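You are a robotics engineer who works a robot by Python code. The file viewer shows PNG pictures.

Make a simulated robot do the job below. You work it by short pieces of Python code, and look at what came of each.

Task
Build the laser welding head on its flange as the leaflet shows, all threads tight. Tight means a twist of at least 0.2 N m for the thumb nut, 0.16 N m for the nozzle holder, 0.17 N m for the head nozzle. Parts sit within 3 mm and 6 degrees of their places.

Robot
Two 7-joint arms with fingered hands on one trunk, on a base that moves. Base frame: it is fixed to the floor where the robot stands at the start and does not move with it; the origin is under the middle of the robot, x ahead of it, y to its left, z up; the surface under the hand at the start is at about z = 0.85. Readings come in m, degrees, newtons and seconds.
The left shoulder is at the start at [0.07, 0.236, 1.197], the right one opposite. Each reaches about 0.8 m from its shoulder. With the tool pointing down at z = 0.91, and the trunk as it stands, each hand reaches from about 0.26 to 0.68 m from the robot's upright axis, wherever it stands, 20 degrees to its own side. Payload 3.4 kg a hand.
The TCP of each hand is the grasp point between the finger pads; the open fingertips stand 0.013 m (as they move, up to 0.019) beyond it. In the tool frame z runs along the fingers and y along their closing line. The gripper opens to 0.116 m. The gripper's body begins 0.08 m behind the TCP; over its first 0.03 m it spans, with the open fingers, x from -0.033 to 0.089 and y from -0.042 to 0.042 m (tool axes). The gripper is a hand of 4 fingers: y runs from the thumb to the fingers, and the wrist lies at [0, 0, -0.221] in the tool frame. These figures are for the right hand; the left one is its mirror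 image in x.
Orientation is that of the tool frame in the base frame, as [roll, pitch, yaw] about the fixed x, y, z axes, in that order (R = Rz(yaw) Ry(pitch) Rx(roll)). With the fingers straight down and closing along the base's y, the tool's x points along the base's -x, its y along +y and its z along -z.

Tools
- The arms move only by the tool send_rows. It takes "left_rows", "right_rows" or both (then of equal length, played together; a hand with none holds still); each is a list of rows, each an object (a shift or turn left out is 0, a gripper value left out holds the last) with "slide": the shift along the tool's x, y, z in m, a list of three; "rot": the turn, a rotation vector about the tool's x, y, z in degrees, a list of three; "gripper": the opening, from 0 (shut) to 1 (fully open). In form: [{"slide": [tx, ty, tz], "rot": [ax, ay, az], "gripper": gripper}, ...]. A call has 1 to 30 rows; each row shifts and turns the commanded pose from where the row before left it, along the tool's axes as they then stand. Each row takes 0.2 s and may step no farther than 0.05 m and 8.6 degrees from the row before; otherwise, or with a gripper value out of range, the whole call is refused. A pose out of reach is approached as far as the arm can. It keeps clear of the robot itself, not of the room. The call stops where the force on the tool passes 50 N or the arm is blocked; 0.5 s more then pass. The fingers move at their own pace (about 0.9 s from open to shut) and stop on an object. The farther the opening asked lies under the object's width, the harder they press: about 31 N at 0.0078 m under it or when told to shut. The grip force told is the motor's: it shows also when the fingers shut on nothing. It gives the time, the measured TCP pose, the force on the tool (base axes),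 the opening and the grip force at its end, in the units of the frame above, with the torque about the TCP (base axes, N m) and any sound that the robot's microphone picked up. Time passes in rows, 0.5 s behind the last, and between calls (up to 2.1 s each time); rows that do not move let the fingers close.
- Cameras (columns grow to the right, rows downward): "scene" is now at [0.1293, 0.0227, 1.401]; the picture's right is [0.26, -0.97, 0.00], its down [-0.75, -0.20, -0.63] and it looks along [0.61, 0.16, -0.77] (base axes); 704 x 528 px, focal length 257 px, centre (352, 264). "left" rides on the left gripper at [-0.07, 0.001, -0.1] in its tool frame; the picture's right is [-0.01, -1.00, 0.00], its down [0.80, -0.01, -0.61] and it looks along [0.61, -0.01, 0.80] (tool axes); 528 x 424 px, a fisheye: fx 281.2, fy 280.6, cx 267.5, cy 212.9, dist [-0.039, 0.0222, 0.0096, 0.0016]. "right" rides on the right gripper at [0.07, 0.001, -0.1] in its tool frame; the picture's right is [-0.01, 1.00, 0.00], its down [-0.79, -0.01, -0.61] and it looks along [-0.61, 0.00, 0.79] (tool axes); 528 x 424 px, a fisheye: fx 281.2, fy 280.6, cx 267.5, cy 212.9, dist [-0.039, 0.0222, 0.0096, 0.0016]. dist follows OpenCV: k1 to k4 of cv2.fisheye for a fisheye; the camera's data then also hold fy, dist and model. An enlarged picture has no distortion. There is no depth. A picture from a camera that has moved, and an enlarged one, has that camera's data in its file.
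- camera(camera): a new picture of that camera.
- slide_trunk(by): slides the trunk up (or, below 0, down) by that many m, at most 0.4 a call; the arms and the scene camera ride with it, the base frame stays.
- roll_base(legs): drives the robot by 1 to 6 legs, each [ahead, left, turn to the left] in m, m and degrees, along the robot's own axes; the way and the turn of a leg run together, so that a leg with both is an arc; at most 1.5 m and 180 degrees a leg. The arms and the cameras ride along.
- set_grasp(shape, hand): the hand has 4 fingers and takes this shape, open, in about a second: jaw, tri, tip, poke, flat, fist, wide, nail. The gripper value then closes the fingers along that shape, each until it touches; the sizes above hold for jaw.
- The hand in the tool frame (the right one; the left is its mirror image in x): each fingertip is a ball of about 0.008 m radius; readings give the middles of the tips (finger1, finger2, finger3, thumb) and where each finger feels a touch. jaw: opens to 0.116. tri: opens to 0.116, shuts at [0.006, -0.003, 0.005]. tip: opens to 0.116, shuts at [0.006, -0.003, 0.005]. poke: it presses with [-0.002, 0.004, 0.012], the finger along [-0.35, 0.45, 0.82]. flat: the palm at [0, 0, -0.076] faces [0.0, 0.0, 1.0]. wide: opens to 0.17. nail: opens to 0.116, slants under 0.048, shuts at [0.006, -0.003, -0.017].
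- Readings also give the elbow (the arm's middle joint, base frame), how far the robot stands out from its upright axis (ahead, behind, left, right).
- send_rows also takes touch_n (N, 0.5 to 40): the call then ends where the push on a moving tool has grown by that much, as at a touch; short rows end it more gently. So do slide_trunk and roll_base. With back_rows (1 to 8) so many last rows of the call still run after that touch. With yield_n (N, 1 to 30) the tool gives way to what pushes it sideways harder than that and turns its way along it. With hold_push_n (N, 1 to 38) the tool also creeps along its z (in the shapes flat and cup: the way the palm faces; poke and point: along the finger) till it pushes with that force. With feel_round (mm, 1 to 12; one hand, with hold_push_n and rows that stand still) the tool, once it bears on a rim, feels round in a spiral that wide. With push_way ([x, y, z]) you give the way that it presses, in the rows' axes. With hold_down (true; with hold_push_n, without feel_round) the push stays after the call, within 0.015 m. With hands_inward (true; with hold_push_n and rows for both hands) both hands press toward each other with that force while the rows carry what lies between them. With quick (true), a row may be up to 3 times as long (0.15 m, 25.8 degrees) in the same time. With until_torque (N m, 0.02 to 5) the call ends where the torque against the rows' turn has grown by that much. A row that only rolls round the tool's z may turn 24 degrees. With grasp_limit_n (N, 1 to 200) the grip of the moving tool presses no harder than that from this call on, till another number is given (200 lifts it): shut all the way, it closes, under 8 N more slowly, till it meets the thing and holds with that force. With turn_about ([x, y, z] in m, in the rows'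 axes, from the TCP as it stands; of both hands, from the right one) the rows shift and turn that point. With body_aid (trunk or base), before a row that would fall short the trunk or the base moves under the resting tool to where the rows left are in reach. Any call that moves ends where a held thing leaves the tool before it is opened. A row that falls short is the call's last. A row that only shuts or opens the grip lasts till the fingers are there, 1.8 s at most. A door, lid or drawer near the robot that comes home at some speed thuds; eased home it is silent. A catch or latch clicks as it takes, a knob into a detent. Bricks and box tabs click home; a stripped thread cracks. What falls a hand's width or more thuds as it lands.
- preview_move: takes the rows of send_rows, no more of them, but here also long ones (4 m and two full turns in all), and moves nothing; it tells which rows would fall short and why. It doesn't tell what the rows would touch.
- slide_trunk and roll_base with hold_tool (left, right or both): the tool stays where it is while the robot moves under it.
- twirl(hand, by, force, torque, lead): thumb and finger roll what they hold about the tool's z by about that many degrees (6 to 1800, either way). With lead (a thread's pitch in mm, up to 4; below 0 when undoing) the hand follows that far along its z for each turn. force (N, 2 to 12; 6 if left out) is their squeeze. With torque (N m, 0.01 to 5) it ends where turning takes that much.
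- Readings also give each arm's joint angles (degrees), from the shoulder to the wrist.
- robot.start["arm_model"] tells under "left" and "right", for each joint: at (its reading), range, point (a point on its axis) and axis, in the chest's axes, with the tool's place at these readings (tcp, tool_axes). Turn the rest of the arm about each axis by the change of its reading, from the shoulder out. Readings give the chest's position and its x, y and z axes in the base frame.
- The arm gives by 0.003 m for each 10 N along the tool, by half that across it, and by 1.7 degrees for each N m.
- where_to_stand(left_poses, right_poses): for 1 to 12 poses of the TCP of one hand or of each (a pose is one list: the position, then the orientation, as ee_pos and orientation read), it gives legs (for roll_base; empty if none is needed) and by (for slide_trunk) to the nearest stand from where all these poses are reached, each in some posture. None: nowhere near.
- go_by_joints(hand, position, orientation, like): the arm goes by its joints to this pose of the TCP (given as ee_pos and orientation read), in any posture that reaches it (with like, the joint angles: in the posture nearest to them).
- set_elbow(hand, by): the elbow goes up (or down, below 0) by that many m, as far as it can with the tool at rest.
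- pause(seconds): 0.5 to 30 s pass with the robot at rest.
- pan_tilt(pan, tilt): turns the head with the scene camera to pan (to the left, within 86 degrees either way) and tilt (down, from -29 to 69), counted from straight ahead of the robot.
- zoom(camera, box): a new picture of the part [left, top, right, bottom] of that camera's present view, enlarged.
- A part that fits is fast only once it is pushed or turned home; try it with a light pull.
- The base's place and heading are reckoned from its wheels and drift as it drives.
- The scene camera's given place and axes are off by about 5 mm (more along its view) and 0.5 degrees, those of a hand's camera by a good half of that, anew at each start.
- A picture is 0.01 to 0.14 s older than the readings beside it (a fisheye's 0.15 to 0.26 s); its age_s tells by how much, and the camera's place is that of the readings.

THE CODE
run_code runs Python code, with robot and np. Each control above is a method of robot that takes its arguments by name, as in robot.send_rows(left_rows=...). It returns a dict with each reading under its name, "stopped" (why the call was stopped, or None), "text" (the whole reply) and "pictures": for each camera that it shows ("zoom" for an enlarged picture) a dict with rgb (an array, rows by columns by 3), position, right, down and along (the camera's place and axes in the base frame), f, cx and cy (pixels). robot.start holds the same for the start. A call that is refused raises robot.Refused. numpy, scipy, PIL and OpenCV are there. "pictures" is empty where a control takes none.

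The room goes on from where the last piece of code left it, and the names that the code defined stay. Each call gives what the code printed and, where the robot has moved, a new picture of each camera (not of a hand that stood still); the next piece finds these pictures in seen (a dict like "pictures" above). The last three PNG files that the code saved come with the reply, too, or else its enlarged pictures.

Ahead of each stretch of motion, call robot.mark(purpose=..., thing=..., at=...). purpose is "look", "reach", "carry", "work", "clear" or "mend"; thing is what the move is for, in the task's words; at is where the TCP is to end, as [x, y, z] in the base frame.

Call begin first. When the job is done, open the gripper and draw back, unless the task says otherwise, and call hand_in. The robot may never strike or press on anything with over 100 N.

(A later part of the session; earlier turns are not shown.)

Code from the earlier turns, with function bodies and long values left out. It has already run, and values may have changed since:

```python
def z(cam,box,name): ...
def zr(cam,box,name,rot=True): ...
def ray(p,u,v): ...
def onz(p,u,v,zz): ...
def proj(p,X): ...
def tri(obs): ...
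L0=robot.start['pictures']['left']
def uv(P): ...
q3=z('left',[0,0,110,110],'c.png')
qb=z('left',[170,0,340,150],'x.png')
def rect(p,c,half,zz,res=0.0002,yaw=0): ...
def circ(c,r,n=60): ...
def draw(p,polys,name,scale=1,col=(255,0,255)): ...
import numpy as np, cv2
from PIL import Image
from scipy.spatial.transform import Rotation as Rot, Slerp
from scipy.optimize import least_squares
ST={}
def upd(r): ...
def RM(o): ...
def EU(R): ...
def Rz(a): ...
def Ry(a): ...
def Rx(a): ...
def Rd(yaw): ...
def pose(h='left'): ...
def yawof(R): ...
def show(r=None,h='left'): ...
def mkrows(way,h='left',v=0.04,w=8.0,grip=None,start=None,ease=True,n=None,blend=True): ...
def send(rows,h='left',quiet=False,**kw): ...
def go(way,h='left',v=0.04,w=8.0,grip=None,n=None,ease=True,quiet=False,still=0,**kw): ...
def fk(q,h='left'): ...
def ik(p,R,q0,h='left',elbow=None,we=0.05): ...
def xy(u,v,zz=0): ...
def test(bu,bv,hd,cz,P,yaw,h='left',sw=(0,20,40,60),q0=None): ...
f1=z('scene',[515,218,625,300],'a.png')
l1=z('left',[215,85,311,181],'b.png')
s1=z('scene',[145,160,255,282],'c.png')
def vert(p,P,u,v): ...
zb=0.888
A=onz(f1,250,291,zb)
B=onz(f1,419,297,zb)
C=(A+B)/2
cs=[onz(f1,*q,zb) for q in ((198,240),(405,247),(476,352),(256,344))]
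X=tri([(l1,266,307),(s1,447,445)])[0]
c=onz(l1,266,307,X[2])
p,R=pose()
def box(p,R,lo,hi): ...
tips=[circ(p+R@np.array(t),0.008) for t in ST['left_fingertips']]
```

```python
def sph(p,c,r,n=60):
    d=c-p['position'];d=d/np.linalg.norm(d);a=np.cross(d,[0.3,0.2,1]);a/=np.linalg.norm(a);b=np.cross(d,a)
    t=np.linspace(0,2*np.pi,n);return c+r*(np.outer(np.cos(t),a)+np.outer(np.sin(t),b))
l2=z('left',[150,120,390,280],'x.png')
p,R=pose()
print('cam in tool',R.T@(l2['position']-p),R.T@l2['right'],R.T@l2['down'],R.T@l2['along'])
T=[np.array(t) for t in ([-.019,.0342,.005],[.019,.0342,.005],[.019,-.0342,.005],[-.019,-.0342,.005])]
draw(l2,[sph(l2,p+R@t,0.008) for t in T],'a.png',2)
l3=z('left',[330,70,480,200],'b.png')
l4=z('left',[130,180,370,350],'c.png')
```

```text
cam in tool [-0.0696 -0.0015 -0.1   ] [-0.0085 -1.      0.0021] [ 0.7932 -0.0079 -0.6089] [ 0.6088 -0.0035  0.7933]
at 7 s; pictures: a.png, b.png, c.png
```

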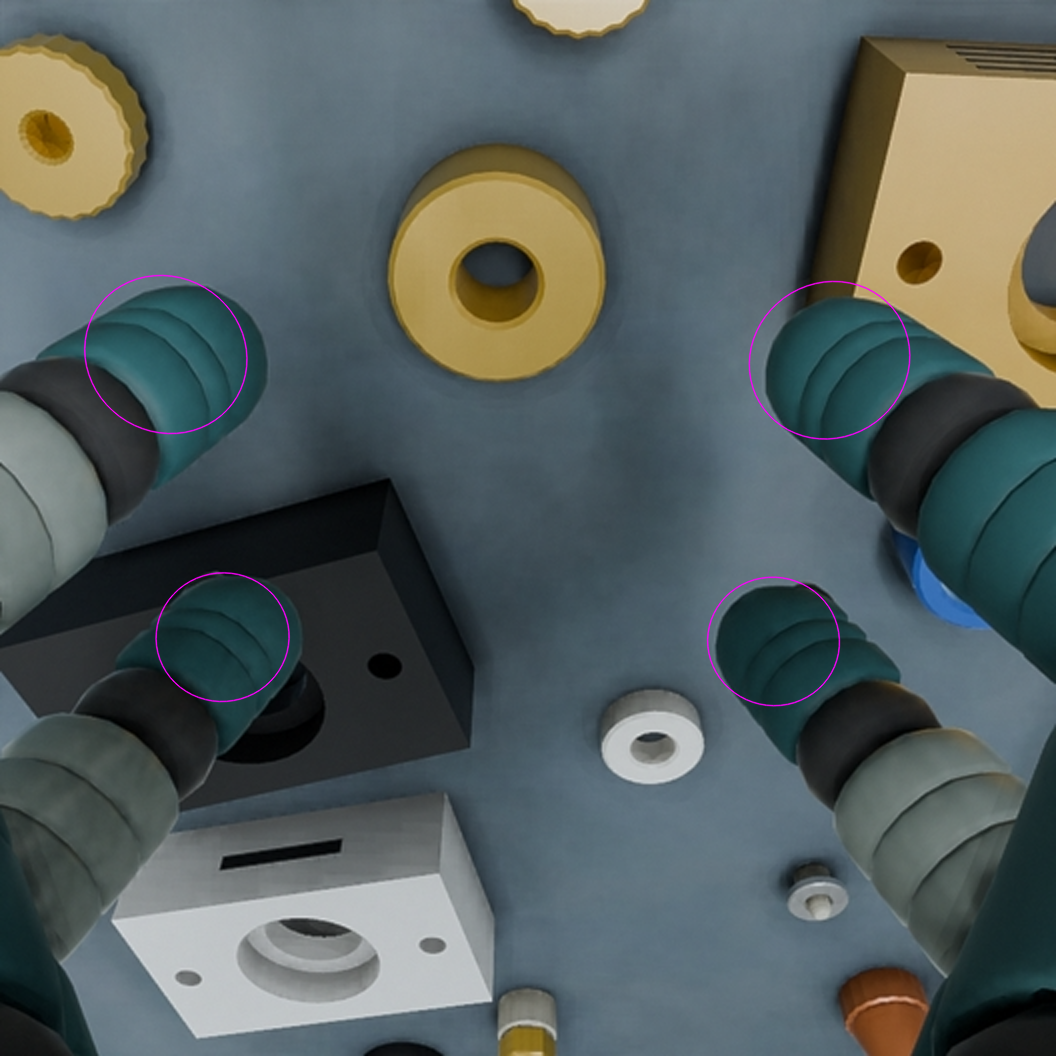

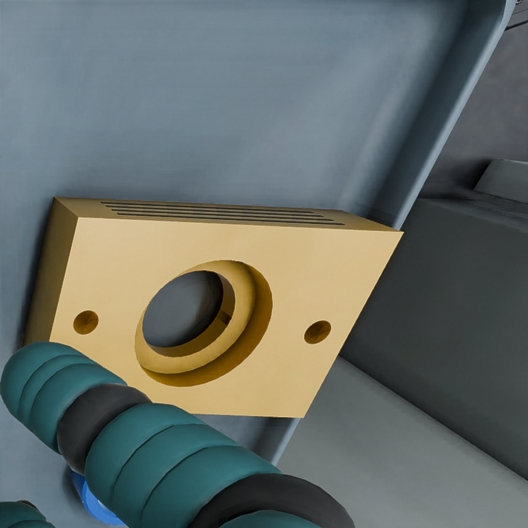

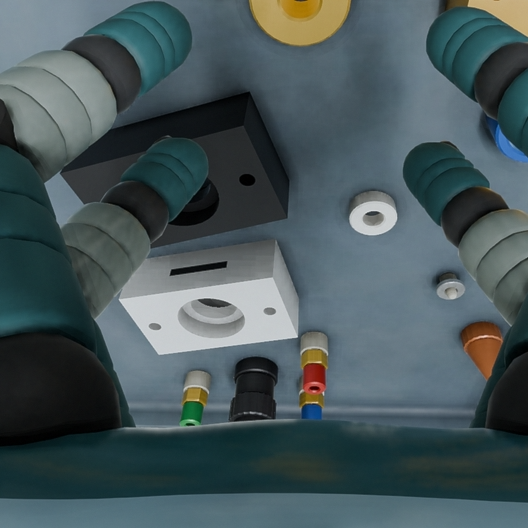

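```python
r=robot.camera(camera='left');print(r['text']);print(r.keys())
c=r['pictures']['left'];print(c['position'],c['right'],c['down'],c['along'])
print(l1['position'],l2['position'],seen['left']['position'])
r=robot.zoom(camera='left',box=[150,120,390,280]);print(r['text'])
a,b,pts=fk(ST['left_joint angles']);Rc=np.array(ST['chest axes']).T
print(Rc@a+ST['chest position'],EU(Rc@b))
```

```text
taken
dict_keys(['stopped', 'text', 'taken', 'pictures'])
[0.4758 0.3947 1.0461] [-0.9633 -0.2687 -0.0003] [-0.2135  0.7651  0.6075] [-0.163   0.5852 -0.7944]
[0.4758 0.3947 1.0461] [0.4758 0.3947 1.0461] [0.4758 0.3947 1.0461]
1.96 times; it has an f, cx and cy of its own
[0.4561 0.4608 0.9494] [179.758   -0.0304 105.0926]
at 7 s; pictures: 049_zoom.png
```

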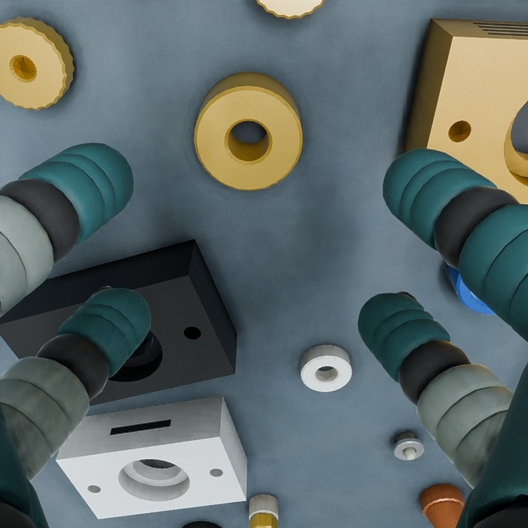

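```python
lib2=r'''
from scipy import ndimage as ndi
# hand camera in tool frame
CR=np.array([[-0.0090,0.7940,0.6079],[-1.0,-0.0075,-0.0050],[0.0006,-0.6079,0.7940]]);
u_,s_,vt_=np.linalg.svd(CR);CR=u_@vt_          # columns right,down,along (as stated by the pictures)
CP=np.array([-0.07,0.001,-0.1])
CAL={'p':CP.copy(),'R':CR.copy()}
def campose(pic):
    Rc=np.stack([pic['right'],pic['down'],pic['along']],1);u_,s_,vt_=np.linalg.svd(Rc);Rc=u_@vt_
    R=Rc@CR.T; return np.array(pic['position'])-R@CP,R
def intool(pic):
    q=dict(pic);q['position']=CAL['p'];q['right'],q['down'],q['along']=CAL['R'].T;return q
def inworld(pic):
    p,R=campose(pic);q=dict(pic);q['position']=p+R@CAL['p'];q['right'],q['down'],q['along']=(R@CAL['R']).T;return q
def edgepts(pic,P,sr=6,sig=1.0,minG=4,sign=0):
    """P: polyline of 3D points -> nearest strong edge along the normals"""
    q=proj(pic,P);t=np.gradient(q,axis=0);t/=np.linalg.norm(t,axis=1,keepdims=True)+1e-12;nn=np.stack([t[:,1],-t[:,0]],1)
    key='_sm%.1f'%sig
    if key not in pic: pic[key]=ndi.gaussian_filter(pic['rgb'].astype(float),(sig,sig,0))
    im=pic[key];H,W=im.shape[:2]
    s=np.arange(-sr,sr+.01,.25)
    X=q[:,None,0]+s[None]*nn[:,None,0]-.5;Y=q[:,None,1]+s[None]*nn[:,None,1]-.5
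    pr=np.stack([ndi.map_coordinates(im[...,k],[Y,X],order=1,mode='nearest') for k in range(3)],-1)
    g=ndi.gaussian_filter1d(pr,2,axis=1,order=1,mode='nearest')*4
    G=np.linalg.norm(g,axis=2)
    if sign: G=G*(np.sign(g.sum(2))==sign)
    i=np.argmax(G*(1-0.25*(s/sr)**2),1);gm=G[np.arange(len(q)),i]
    ok=(gm>minG)&(i>0)&(i<len(s)-1)&(q[:,0]>2)&(q[:,0]<W-2)&(q[:,1]>2)&(q[:,1]<H-2)
    return q+s[i][:,None]*nn,nn,ok
def fit(model,x0,srs=(10,5,3),prior=None,verbose=True,minG=4,sig=1.0):
    """model(x)-> list of (pic,polyline[,sign])"""
    x=np.array(x0,float);x00=x.copy()
    for sr in srs:
        E=[edgepts(m[0],m[1],sr,sig=sig,minG=minG,sign=(m[2] if len(m)>2 else 0)) for m in model(x)]
        def f(y):
            e=[(((proj(m[0],m[1])-a)*nn).sum(1))[ok] for m,(a,nn,ok) in zip(model(y),E)]
            if prior is not None: e.append((y-x00)/np.array(prior))
            return np.concatenate(e)
        s=least_squares(f,x,loss='cauchy',f_scale=max(0.5,sr/6),x_scale='jac');x=s.x
    e=f(x)
    if verbose: print('fit',np.round(x,5),'n',len(e),'of',sum(len(k[2]) for k in E),'inl %.2f med %.2f px'%((np.abs(e)<1).mean(),np.median(np.abs(e))))
    return x
def arc(c,r,a0=0,a1=360,n=60):
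    t=np.radians(np.linspace(a0,a1,n));return np.stack([c[0]+r*np.cos(t),c[1]+r*np.sin(t),np.full(n,c[2])],1)
def seg(a,b,n=20,m=0.05): return np.array(a,float)+np.linspace(m,1-m,n)[:,None]*(np.array(b,float)-np.array(a,float))
def zoomat(cam,P,half,pic=None):
    """enlarge round 3D point P (frame of pic); half = half width in m"""
    pic=pic or robot.camera(camera=cam)['pictures'][cam]
    u,v=proj(pic,P)[0];d=np.linalg.norm(np.array(P)-pic['position'])
    H,W=pic['rgb'].shape[:2]
    hw=half/d*pic['f']
    if cam=='scene':
        c=(np.array(P)-pic['position'])@pic['along']/d; hw/=c**1.5; hh=hw*0.75
    else: hh=hw
    hw=max(hw,20);hh=max(hh,15)
    u=np.clip(u,hw,W-hw);v=np.clip(v,hh,H-hh)
    return robot.zoom(camera=cam,box=[int(round(k)) for k in (u-hw,v-hh,u+hw,v+hh)])['pictures']['zoom']
def save(pic,name): Image.fromarray(pic['rgb']).save(name)
'''
open('lib2.py','w').write(lib2);exec(lib2)
for pic in (L0,l1):
    pp,RR=campose(pic);print(pp,EU(RR))
lt=intool(l2)
def sarc(pic,c,r,a0,a1,n=25):
    d=c-pic['position'];L=np.linalg.norm(d);d=d/L
    a=pic['right']-d*(pic['right']@d);a/=np.linalg.norm(a);b=np.cross(d,a)
    t=np.radians(np.linspace(a0,a1,n));r2=r*L/np.sqrt(L*L-r*r)
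    return c+r2*(np.outer(np.cos(t),a)+np.outer(np.sin(t),b))
def mod(x):
    out=[]
    for sx,sy in ((-1,1),(1,1),(1,-1),(-1,-1)):
        c=np.array([sx*.019,sy*(.0342+x[4]),.005])+x[:3]
        a=(-70,50) if sy>0 else (130,250)
        out.append((lt,sarc(lt,c,x[3],*a)))
    return out
x=fit(mod,[0,0,0,0.008,0],prior=[.003,.003,.003,.001,.0005])
draw(lt,[m[1] for m in mod(x)],'a.png',2)
```

```text
[0.3604 0.4401 1.1187] [-179.957     0.0798 -179.9671]
[0.4566 0.462  0.9461] [-179.9814    0.0315  105.0682]
fit [0.0009 0.0006 0.0011 0.008  0.0001] n 105 of 100 inl 0.67 med 0.61 px
at 7 s; pictures: a.png
```

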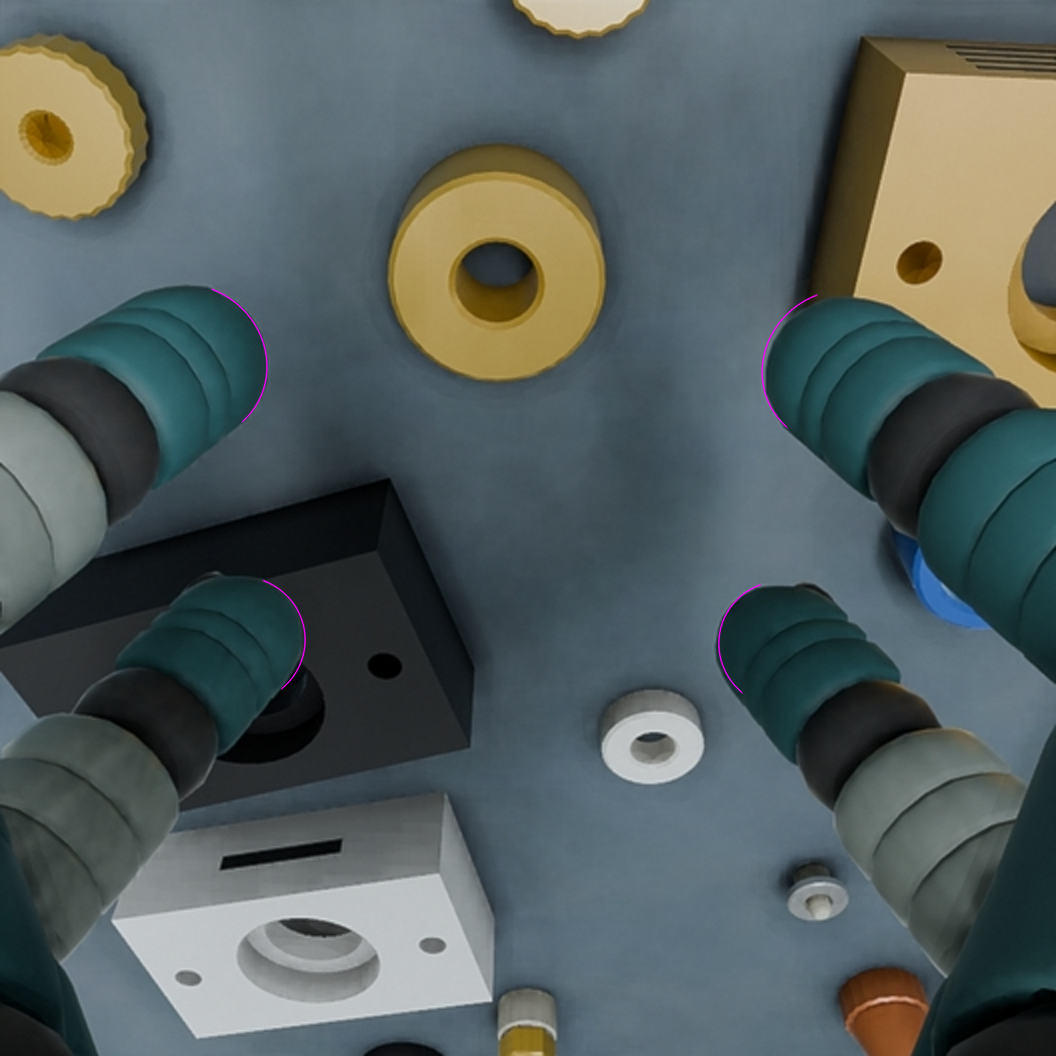

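```python
CAL['p']=CP-np.array([0.0009,0.0006,0.0011])
w1=inworld(l1);w0=inworld(qb)
X,e=tri([(w1,266,307),(w0,252,73)]);print(X,e)
for nm,a,b in (('gh1',(l3,86,322),(qb,312,263)),('gh2',(l3,318,332),(qb,340.5,414.5)),('gc2',(l3,78,217),(qb,369,222)),('gc3',(l3,403,233),(qb,397,420)),('gc4',(l3,303,417),(qb,292,443)),('bh',(l4,247,180),(qb,41,64)),('bcb',(l4,250,92),(qb,125,50)),('cer',(l4,373,218),(qb,37,266)),('wh2',(l4,269.5,311),(q3,444.5,422.5)),('wh1',(l4,155,326),(q3,371,324))):
    print(nm,tri([(inworld(a[0]),*a[1:]),(inworld(b[0]),*b[1:])]))
def mod(x):
    c=np.array([x[0],x[1],X[2]])
    return [(w1,arc(c,x[2])),(w1,arc(c-[0,0,.0008],x[3],20,190)),(w1,arc(c-[0,0,x[4]],x[3],-140,-10)),(w1,arc(c,x[5]))]
c=onz(w1,266,307,X[2])
x=fit(mod,[c[0],c[1],.0166,.0174,.016,.0075],srs=(4,3,2),minG=2)
draw(w1,[m[1] for m in mod(x)],'a.png',2)
pc,Rc=campose(l1);print(Rc.T@(np.array([x[0],x[1],X[2]])-pc))
```

```text
[0.461  0.4611 0.8775] [0.0013, 0.0013]
gh1 (array([0.4003, 0.4372, 0.8853]), [0.0004, 0.0004])
gh2 (array([0.3368, 0.4225, 0.8848]), [0.0001, 0.0001])
gc2 (array([0.4154, 0.4136, 0.8866]), [0.0003, 0.0003])
gc3 (array([0.3347, 0.3947, 0.8853]), [0.0004, 0.0004])
gc4 (array([0.3225, 0.4463, 0.8848]), [0.0003, 0.0003])
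bh (array([0.4624, 0.5408, 0.8831]), [0.001, 0.001])
bcb (array([0.4691, 0.5133, 0.8587]), [0.0011, 0.0011])
cer (array([0.3957, 0.5637, 0.8663]), [0.0008, 0.0008])
wh2 (array([0.4322, 0.6287, 0.8829]), [0.0009, 0.0009])
wh1 (array([0.4896, 0.6593, 0.8827]), [0.0009, 0.0009])
fit [0.4599 0.4606 0.0164 0.0173 0.0162 0.0077] n 240 of 240 inl 1.00 med 0.23 px
[-0.0021  0.0028  0.0686]
at 7 s; pictures: a.png
```

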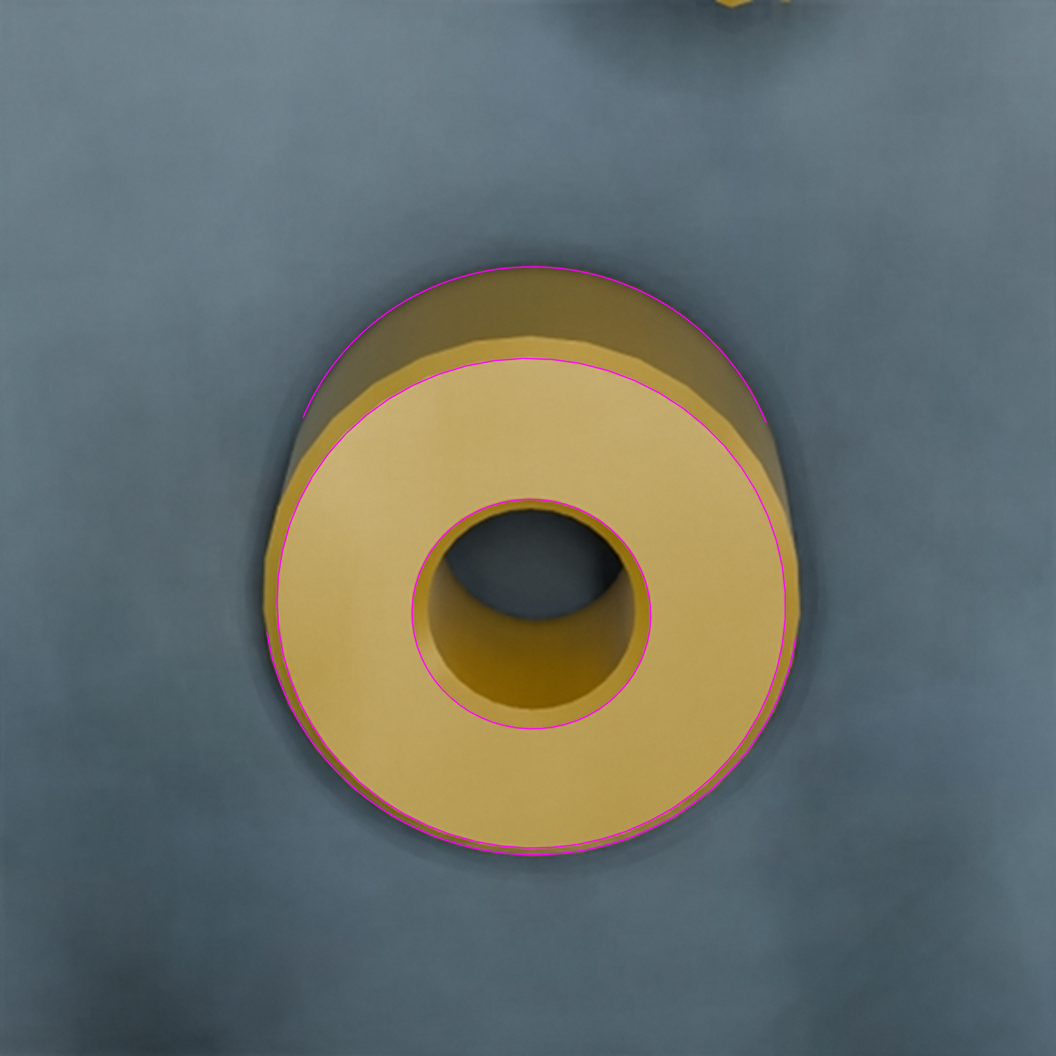

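```python
def cur():
    pic=robot.camera(camera='left')['pictures']['left'];return campose(pic)
def go(way,h='left',v=0.04,w=8.0,grip=None,n=None,ease=True,quiet=False,still=0,**kw):
    st=cur() if h=='left' else None
    rows=mkrows(way,h,v,w,grip,start=st,n=n,ease=ease)+[{} for _ in range(still)]
    r=send(rows,h,quiet,**kw)
    if not quiet and h=='left':
        p,R=cur();print('   cam-pose',p,'yaw %.2f'%yawof(R),'z',R[:,2])
    return r
robot.mark(purpose='reach',thing='brass ring (step 2)',at=[0.460,0.461,0.878])
r=go([([0.4599,0.4606,0.895],Rd(-75))],v=0.015,grip=0.26)
print(r['left_fingertips'])
l5=z('left',[190,100,340,250],'a.png')
```

```text
t 8.5 stop None | p [0.4614 0.4601 0.8958] yaw -75.00 z [-0.0012 -0.0021 -1.    ] F [0.1, 0.0, -0.8] T [0.04, -0.04, 0.0] gap 0.0308 gf 0.0
   q [-54.6, 113.5, 29.0, 87.8, -73.9, 63.4, -154.7] elb [0.1842, 0.4817, 1.2488] base [0.0002, -0.0011, -0.0] chest z 1.1978
   > left joints allow a turn about the tool's z of: [10.0, -350.0]
   cam-pose [0.46   0.4613 0.8955] yaw -74.94 z [ 0.     -0.0018 -1.    ]
[[-0.0187, 0.0229, 0.0047], [0.0192, 0.0234, 0.0054], [0.0187, -0.0226, 0.0041], [-0.0199, -0.0236, 0.0042]]
at 9 s; pictures: scene, left, a.png
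```

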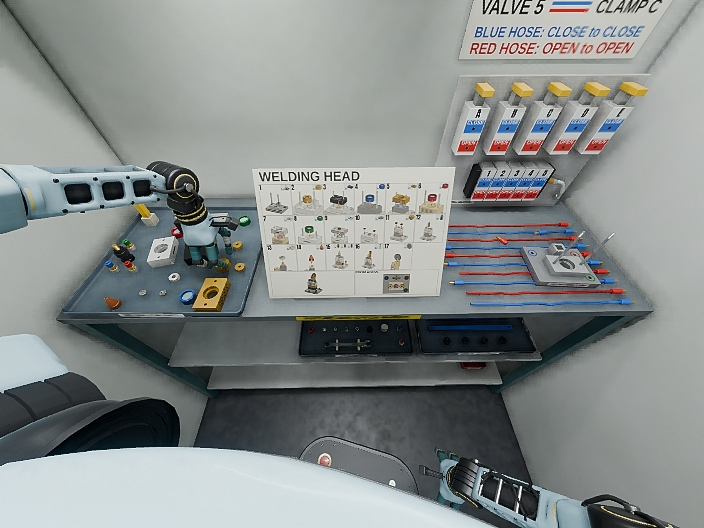

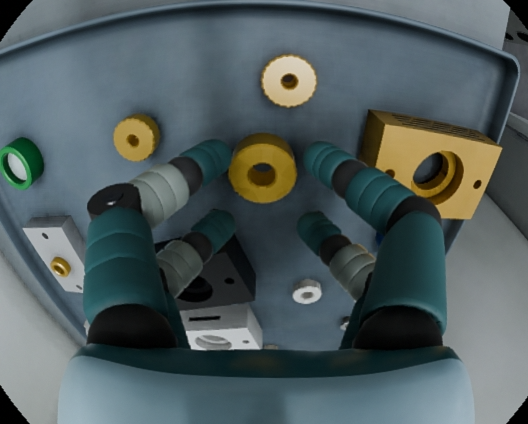

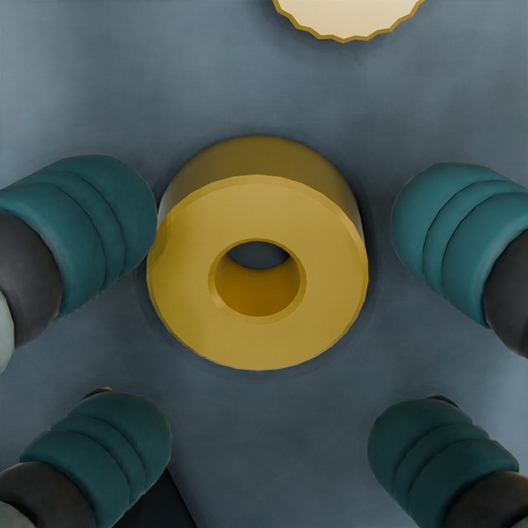

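```python
t5=intool(l5)
def cone_fit(pic,c0,radii,srs=(12,6,3),down=1,verbose=True,minG=2):
    """radii: list of (r,dz,a0,a1[,sign]) circles about a common axis (z of the frame); free centre"""
    def mod(x): return [(pic,arc(np.array(x[:3])+[0,0,k[1]],k[0],k[2],k[3]),(k[4] if len(k)>4 else 0)) for k in radii]
    x=fit(mod,c0,srs=srs,verbose=verbose,minG=minG);return x,[m[1] for m in mod(x)]
c0=onz(t5,258,279,0.019)
RING=[(.0164,0,0,360),(.0077,0,0,360),(.0173,.0008,-70,70)]
x,pl=cone_fit(t5,c0,RING,srs=(4,3,2));draw(t5,pl,'a.png',2)
pc,Rc=campose(l5);print(pc+Rc@x)
t1=intool(l1);x1,_=cone_fit(t1,onz(t1,266,307,0.0686),RING,srs=(4,3,2));p1_,R1_=campose(l1);print(p1_+R1_@x1)
def mod(x):
    out=[]
    for sx,sy in ((-1,1),(1,1),(1,-1),(-1,-1)):
        c=np.array([sx*.019,sy*(.0231+x[4]),.005])+x[:3]
        a=(-70,50) if sy>0 else (130,250)
        out.append((t5,sarc(t5,c,x[3],*a)))
    return out
fit(mod,[0,0,0,0.008,0],prior=[.003,.003,.003,.001,.0005])
```

```text
fit [-0.      0.0023  0.0218] n 174 of 180 inl 0.94 med 0.16 px
[0.4621 0.4618 0.8737]
fit [-0.0023  0.0028  0.0681] n 180 of 180 inl 1.00 med 0.04 px
[0.46   0.4604 0.878 ]
fit [-0.     -0.     -0.0006  0.0083  0.0001] n 96 of 100 inl 0.69 med 0.41 px
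at 9 s; pictures: a.png
```

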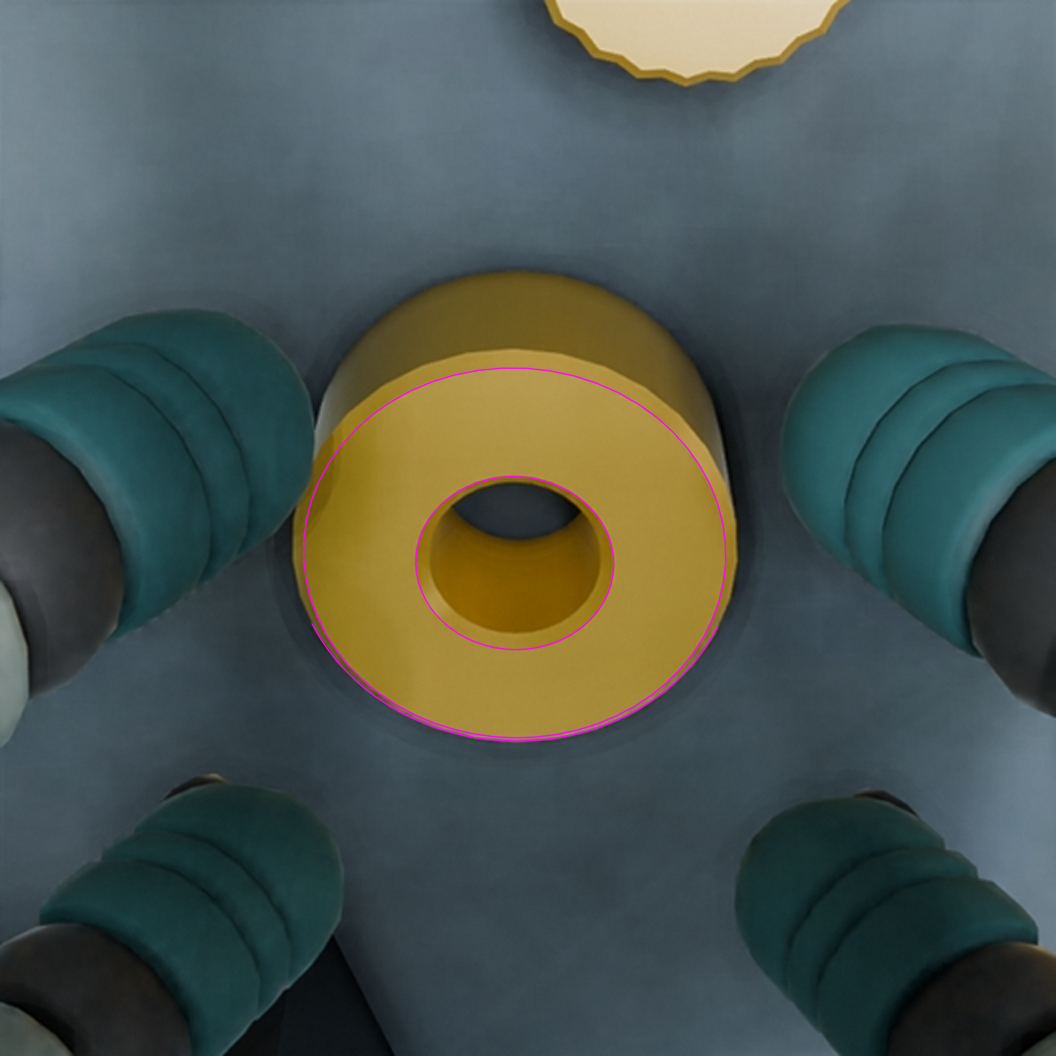

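```python
l6=z('left',[190,100,340,250],'x.png');print(l6['position'],l5['position'],l6['age_s'],l5['age_s'],l6['f'],l6['cx'],l6['cy'])
t6=intool(l6)
x,pl=cone_fit(t6,c0,RING,srs=(8,4,2));draw(t6,pl,'a.png',1)
pc,Rc=campose(l6);print(pc,pc+Rc@x)
l7=z('left',[215,115,311,211],'x.png');t7=intool(l7)
x,pl=cone_fit(t7,x,RING,srs=(8,4,2))
full=robot.camera(camera='left')['pictures']['left'];tf=intool(full)
xf,pl=cone_fit(tf,x,RING[:1],srs=(2,1.5,1.5))
import os
for f in ('x.png','a.png'): os.remove(f)
s2=z('scene',[165,215,255,285],'b.png')
```

```text
[0.4791 0.3941 0.9956] [0.4791 0.3941 0.9956] 0.225 0.225 903.2 273.0 401.5
fit [-0.0035  0.0021  0.017 ] n 154 of 180 inl 0.66 med 0.77 px
[0.46   0.4613 0.8955] [0.4629 0.4584 0.8785]
fit [-0.0035  0.0022  0.017 ] n 139 of 180 inl 0.59 med 0.87 px
fit [-0.0038  0.0022  0.0164] n 60 of 60 inl 1.00 med 0.04 px
at 9 s; pictures: b.png
```

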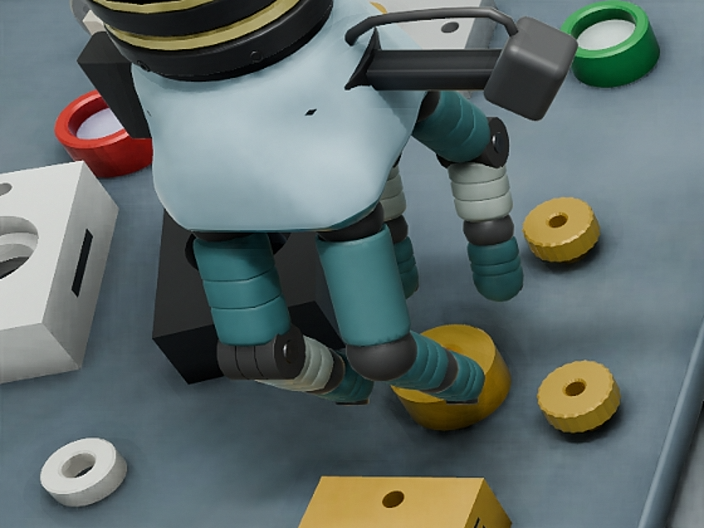

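```python
x,pl=cone_fit(t6,[0,0.0023,0.0218],RING,srs=(4,3,2))
r=upd(robot.pause(seconds=0.5));show(r)
l8=z('left',[190,100,340,250],'x.png');t8=intool(l8);print(l8['position'],l8['age_s'])
x,pl=cone_fit(t8,[0,0.0023,0.0218],RING,srs=(4,3,2));draw(t8,pl,'x.png',1)
print(np.abs(l8['rgb'].astype(int)-l6['rgb']).mean(),np.abs(l5['rgb'].astype(int)-l6['rgb']).mean())
```

```text
fit [-0.      0.0023  0.0218] n 174 of 180 inl 0.90 med 0.23 px
t 9.0 stop None | p [0.4613 0.4601 0.8957] yaw -74.90 z [-0.0008 -0.0038 -1.    ] F [0.6, 0.2, -0.6] T [-0.01, -0.01, 0.0] gap 0.0308 gf 0.1
   q [-54.6, 113.5, 29.0, 87.9, -74.0, 63.3, -154.7] elb [0.1842, 0.4817, 1.2488] base [0.0002, -0.0011, -0.0] chest z 1.1978
   > left_mean force: [-0.38, -0.56, -0.24]
   > right_mean force: [-0.14, -0.02, 0.11]
[0.479  0.3941 0.9955] 0.201
fit [-0.003   0.0021  0.0158] n 151 of 180 inl 0.83 med 0.30 px
4.768221992653811 2.224218989133762
at 9 s; pictures: scene, x.png
```

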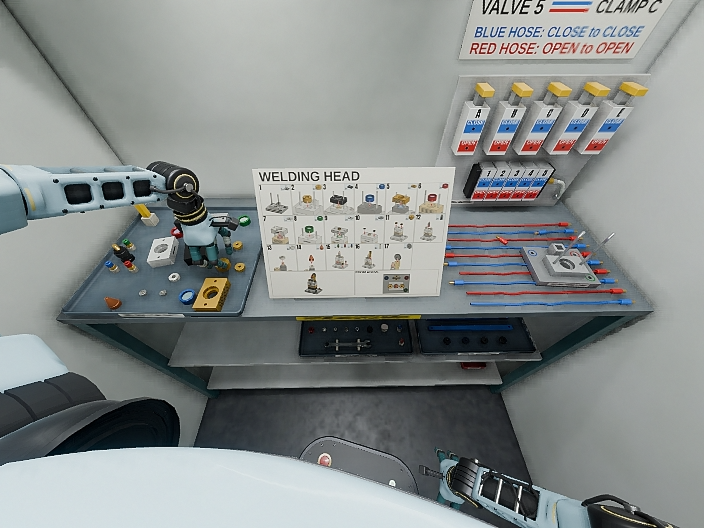

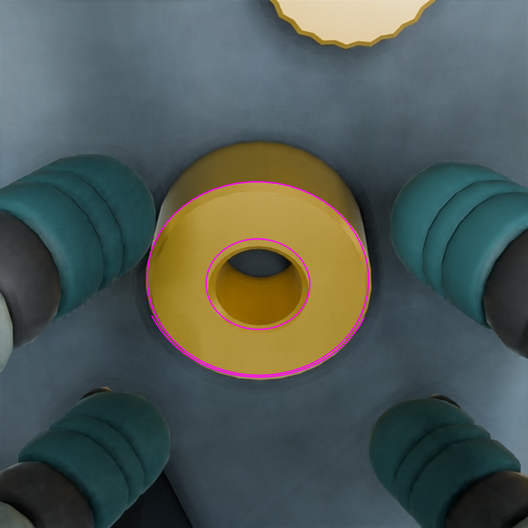

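```python
x,pl=cone_fit(t8,onz(t8,259,288,0.0195),RING,srs=(3,2,2));draw(t8,pl,'x.png',1)
pc,Rc=campose(l8);print(pc,pc+Rc@x, EU(Rc))
```

```text
fit [-0.0001  0.002   0.0192] n 177 of 180 inl 0.93 med 0.17 px
[0.4599 0.4612 0.8954] [0.4619 0.4617 0.8762] [179.9869   0.1215 105.0755]
at 9 s; pictures: x.png
```

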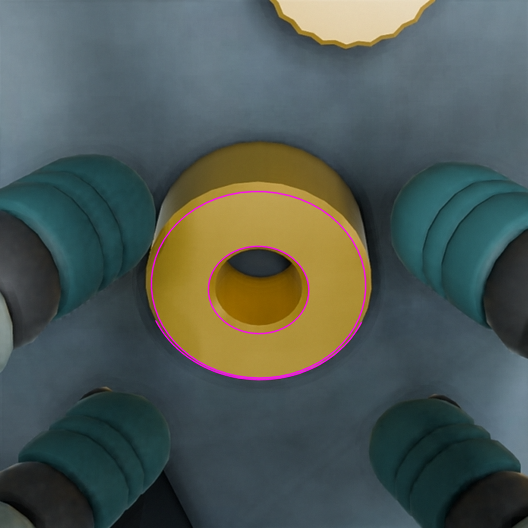

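```python
def rel(d,rot=(0,0,0),n=None,v=0.01,grip=None,still=2,quiet=False,pre=[],**kw):
    d=np.array(d,float);n=n or max(1,int(np.ceil(np.linalg.norm(d)/v)),int(np.ceil(np.linalg.norm(rot)/8)))
    rows=mkrows([(d,Rot.from_rotvec(np.radians(rot)).as_matrix())],start=(np.zeros(3),np.eye(3)),n=n,grip=grip,ease=False)
    return send(pre+rows+[{} for _ in range(still)],quiet=quiet,**kw)
robot.mark(purpose='reach',thing='brass ring (step 2)',at=[0.462,0.462,0.878])
r=send([{'slide':[0,0.002,0.006]},{'slide':[0,0,0.007]},{'slide':[0,0,0.0045]},{},{'gripper':0.0}],grasp_limit_n=10)
print(r['left_fingertips'])
robot.mark(purpose='carry',thing='brass ring (step 2)',at=[0.462,0.462,0.92])
r=rel([0,0,-0.04],v=0.012)
print(r['left_fingertips'])
l9=z('left',[190,110,340,260],'a.png')
```

```text
t 11.7 stop None | p [0.4642 0.4615 0.8791] yaw -74.90 z [ 0.0009 -0.0034 -1.    ] F [0.1, -0.8, 1.7] T [0.02, 0.0, 0.0] gap 0.0063 gf 4.6
   q [-57.4, 116.3, 27.1, 85.6, -71.1, 59.2, -156.0] elb [0.1961, 0.4752, 1.249] base [0.0002, -0.0011, -0.0] chest z 1.1988
   > left_mean force: [-0.02, -0.06, 0.56]
   > left_touch: [-, [0.0151, 0.0119, 0.0087], [0.0152, -0.0142, 0.0087], [-0.016, -0.0024, 0.0071]]
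   > right_mean force: [-0.17, -0.05, -0.35]
   > left joints allow a turn about the tool's z of: [10.0, -350.0]
[[-0.0189, 0.0083, 0.0035], [0.0185, 0.0145, 0.0039], [0.0196, -0.0182, 0.0038], [-0.0192, -0.0063, 0.004]]
t 13.0 stop None | p [0.4627 0.4619 0.9194] yaw -74.90 z [-0.0008 -0.0038 -1.    ] F [0.3, 1.0, -1.6] T [-0.01, -0.02, 0.01] gap 0.0035 gf 9.7
   q [-49.3, 114.1, 26.0, 88.2, -72.2, 65.6, -155.4] elb [0.1808, 0.483, 1.2564] base [0.0002, -0.0011, -0.0] chest z 1.1988
   > left_mean force: [-0.47, -0.2, -0.35]
   > left_touch: [-, [0.0139, 0.0107, 0.0118], [0.0136, -0.0152, 0.012], -]
   > right_mean force: [0.01, 0.17, -0.19]
   > left joints allow a turn about the tool's z of: [10.0, -350.0]
[[-0.0191, 0.005, 0.004], [0.0191, 0.0105, 0.0028], [0.0187, -0.0136, 0.0049], [-0.0192, -0.0063, 0.004]]
at 13 s; pictures: scene, left, a.png
```

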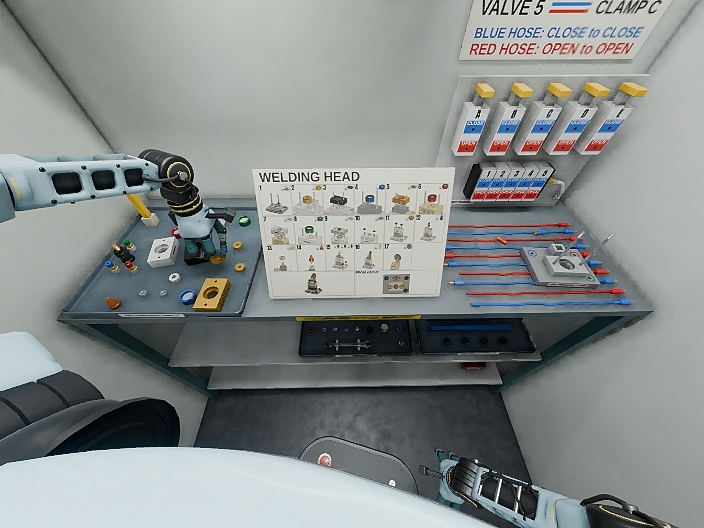

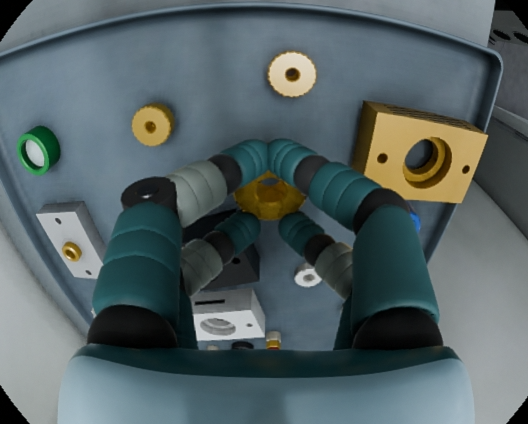

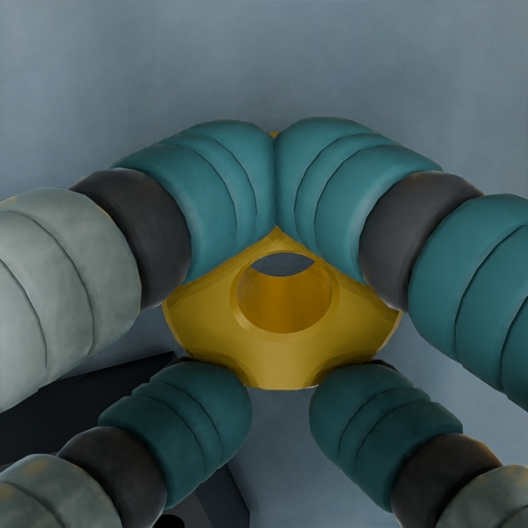

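```python
s3=z('scene',[180,220,250,285],'b.png')
t9=intool(l9)
x,pl=cone_fit(t9,onz(t9,284,295,0.009),[(.0077,0,0,360)],srs=(6,3,2));draw(t9,pl+[arc(x,.0173),arc(x+[0,0,.017],.0173)],'a.png',2)
print(r['text'])
```

```text
fit [ 0.0089 -0.0021  0.022 ] n 60 of 60 inl 1.00 med 0.24 px
time: 13.0
left_ee_pos: [0.4627, 0.4619, 0.9194]
left_orientation: [-179.9, 0.2, 105.1]
left_force: [0.3, 1.0, -1.6]
left_mean force: [-0.47, -0.2, -0.35]
left_wrist_torque: [-0.01, -0.02, 0.01]
left_finger_gap: 0.0035
left_gripper_force: 9.7
left_shape: tip
left_fingertips: [[-0.0191, 0.005, 0.004], [0.0191, 0.0105, 0.0028], [0.0187, -0.0136, 0.0049], [-0.0192, -0.0063, 0.004]]
left_touch: [-, [0.0139, 0.0107, 0.0118], [0.0136, -0.0152, 0.012], -]
left_joint angles: [-49.3, 114.1, 26.0, 88.2, -72.2, 65.6, -155.4]
left_elbow: [0.1808, 0.483, 1.2564]
right_ee_pos: [0.1818, -0.2368, 0.4418]
right_orientation: [179.9, -0.2, 90.1]
right_force: [0.0, -0.7, 0.4]
right_mean force: [0.01, 0.17, -0.19]
right_wrist_torque: [-0.01, -0.03, 0.04]
right_finger_gap: 0.1158
right_gripper_force: 0.1
right_shape: jaw
right_fingertips: [[0.0192, 0.0667, 0.0042], [-0.0187, 0.0666, 0.0044], [-0.0187, -0.0661, 0.0051], [0.0182, -0.0659, 0.0052]]
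right_joint angles: [14.8, 26.7, -97.2, 50.8, 27.2, -24.9, 71.4]
right_elbow: [0.1348, -0.3342, 0.9482]
left joints allow a turn about the tool's z of: [10.0, -350.0]
trunk travel left (down, up): [-0.704, 0.236]
robot x, y, heading: [0.0002, -0.0011, -0.0]
stands out: [0.517, 0.263, 0.549, 0.397]
chest position: [0.0022, 0.0012, 1.1988]
chest axes: [[1.0, 0.0, -0.0018], [0.0, 1.0, -0.0009], [0.0018, 0.0009, 1.0]]
head pan, tilt: [14.8, 50.6]
at 13 s; pictures: b.png, a.png
```

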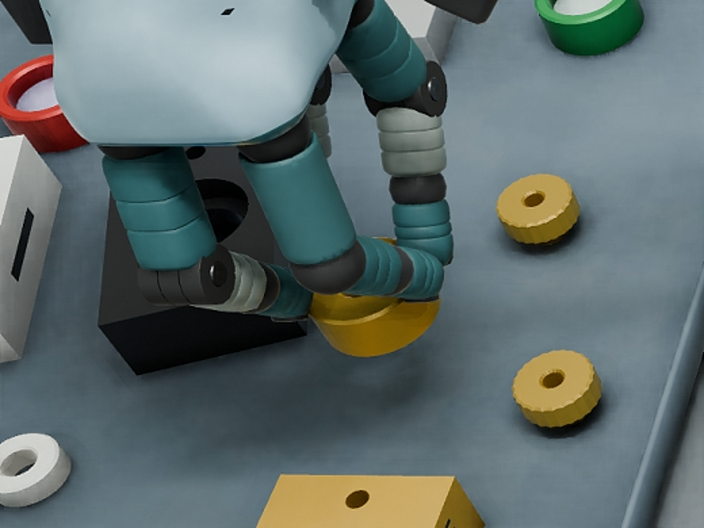

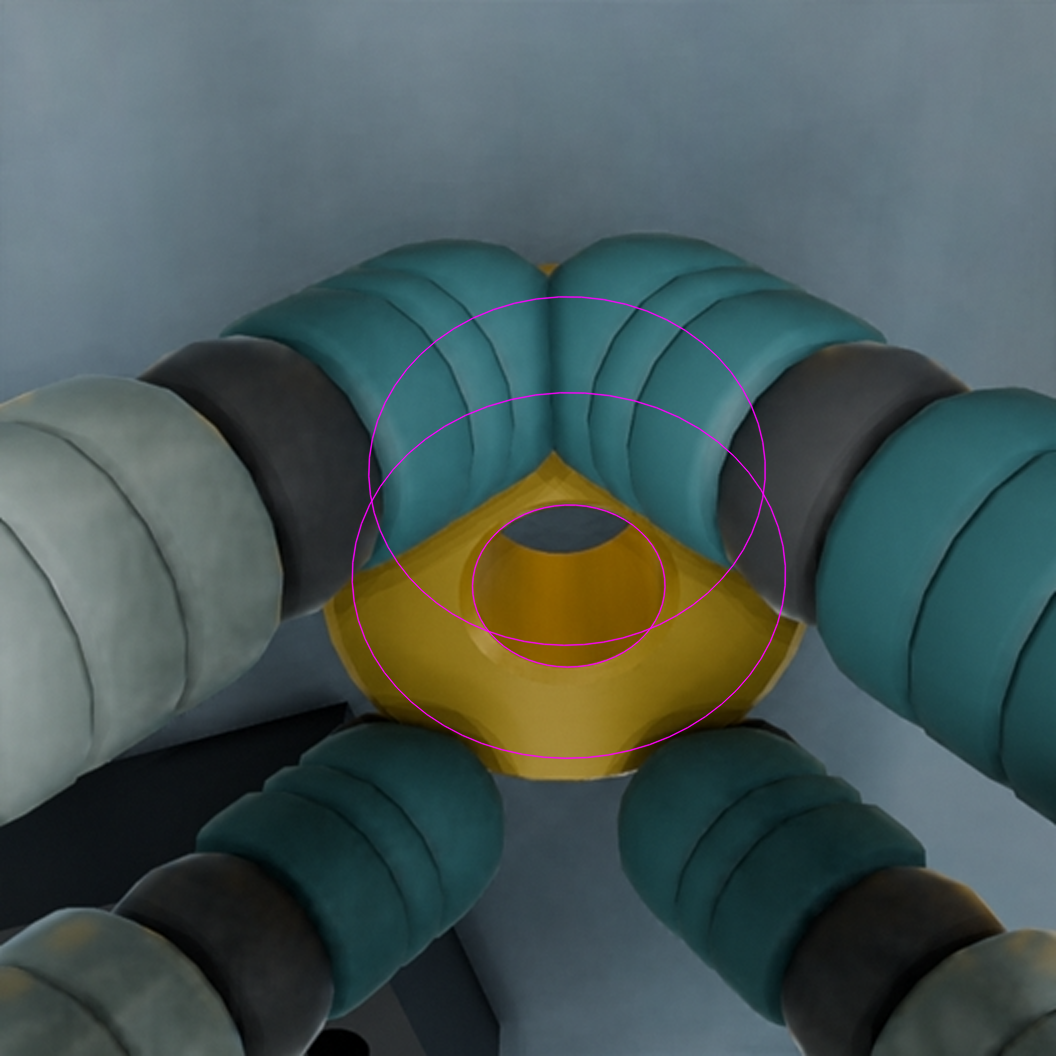

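```python
robot.mark(purpose='mend',thing='brass ring (step 2)',at=[0.462,0.462,0.881])
r=send([{'slide':[0,0,0.012]},{'slide':[0,0,0.012]},{'slide':[0,0,0.008]}]+[{'slide':[0,0,0.0015]}]*7,touch_n=2.0)
print(r['left_fingertips'])
```

```text
t 15.8 stop stopped in row 8 (left hand): the force on the tool changed by as much as was asked; the commanded pose now lies on the row's line, as far along as the tool got | p [0.4653 0.4623 0.8833] yaw -74.90 z [-0.0008 -0.0038 -1.    ] F [-0.2, -0.4, -1.5] T [0.02, -0.02, 0.01] gap 0.0038 gf 10.4
   q [-56.3, 116.5, 26.3, 85.8, -70.7, 59.5, -156.2] elb [0.1922, 0.472, 1.2524] base [0.0002, -0.0011, -0.0] chest z 1.1998
   > left_touch: [[-0.0158, 0.0036, 0.0094], [0.0147, 0.0113, 0.0122], [0.0144, -0.0139, 0.0126], [-0.0171, -0.0031, 0.0088]]
   > left joints allow a turn about the tool's z of: [10.0, -350.0]
   > stopped in row 8 (left hand): the force on the tool changed by as much as was asked; the commanded pose now lies on the row's line, as far along as the tool got
[[-0.0191, 0.005, 0.004], [0.0191, 0.0105, 0.0028], [0.0188, -0.0146, 0.0035], [-0.0192, -0.0063, 0.004]]
at 16 s; pictures: scene, left
```

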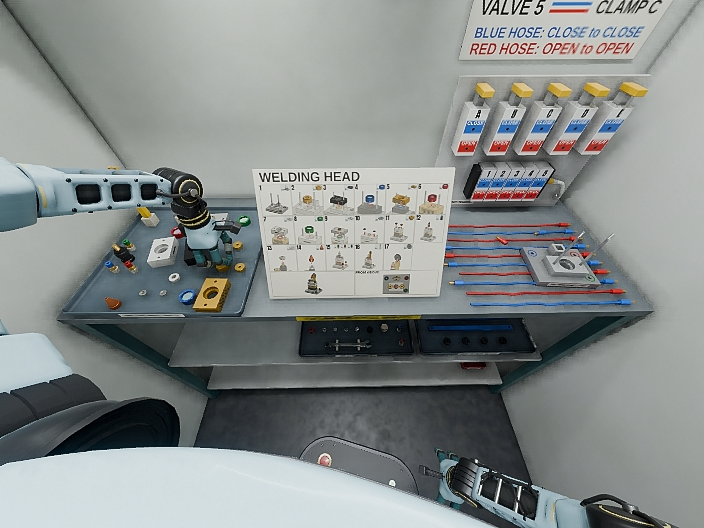

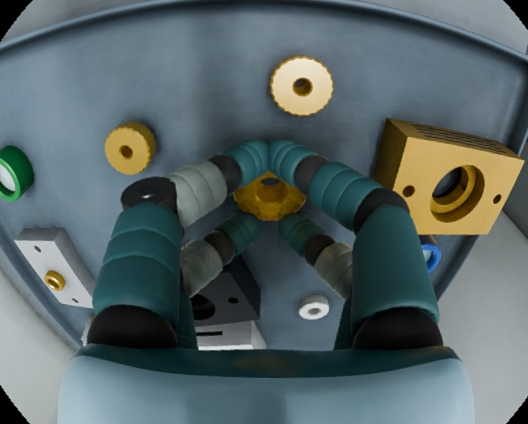

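```python
r=send([{'gripper':0.27},{},{}])
print(r['left_fingertips'])
l10=z('left',[190,110,340,260],'x.png');t10=intool(l10)
draw(t10,[],'x.png',2)
print(campose(l10)[0])
```

```text
t 17.2 stop None | p [0.4651 0.4631 0.8823] yaw -74.90 z [-0.0008 -0.0038 -1.    ] F [-0.9, 0.2, 1.3] T [0.0, 0.04, 0.02] gap 0.0321 gf 0.0
   q [-56.3, 116.4, 26.3, 85.8, -70.8, 59.4, -156.1] elb [0.1922, 0.472, 1.2524] base [0.0002, -0.0011, -0.0] chest z 1.1999
   > left_mean force: [0.12, 0.05, -0.42]
   > right_mean force: [-0.17, -0.06, 0.16]
   > left joints allow a turn about the tool's z of: [10.0, -350.0]
[[-0.0191, 0.0237, 0.0043], [0.019, 0.0239, 0.004], [0.0185, -0.0248, 0.0055], [-0.0175, -0.0243, 0.0051]]
[0.4631 0.462  0.8821]
at 17 s; pictures: scene, left, x.png
```

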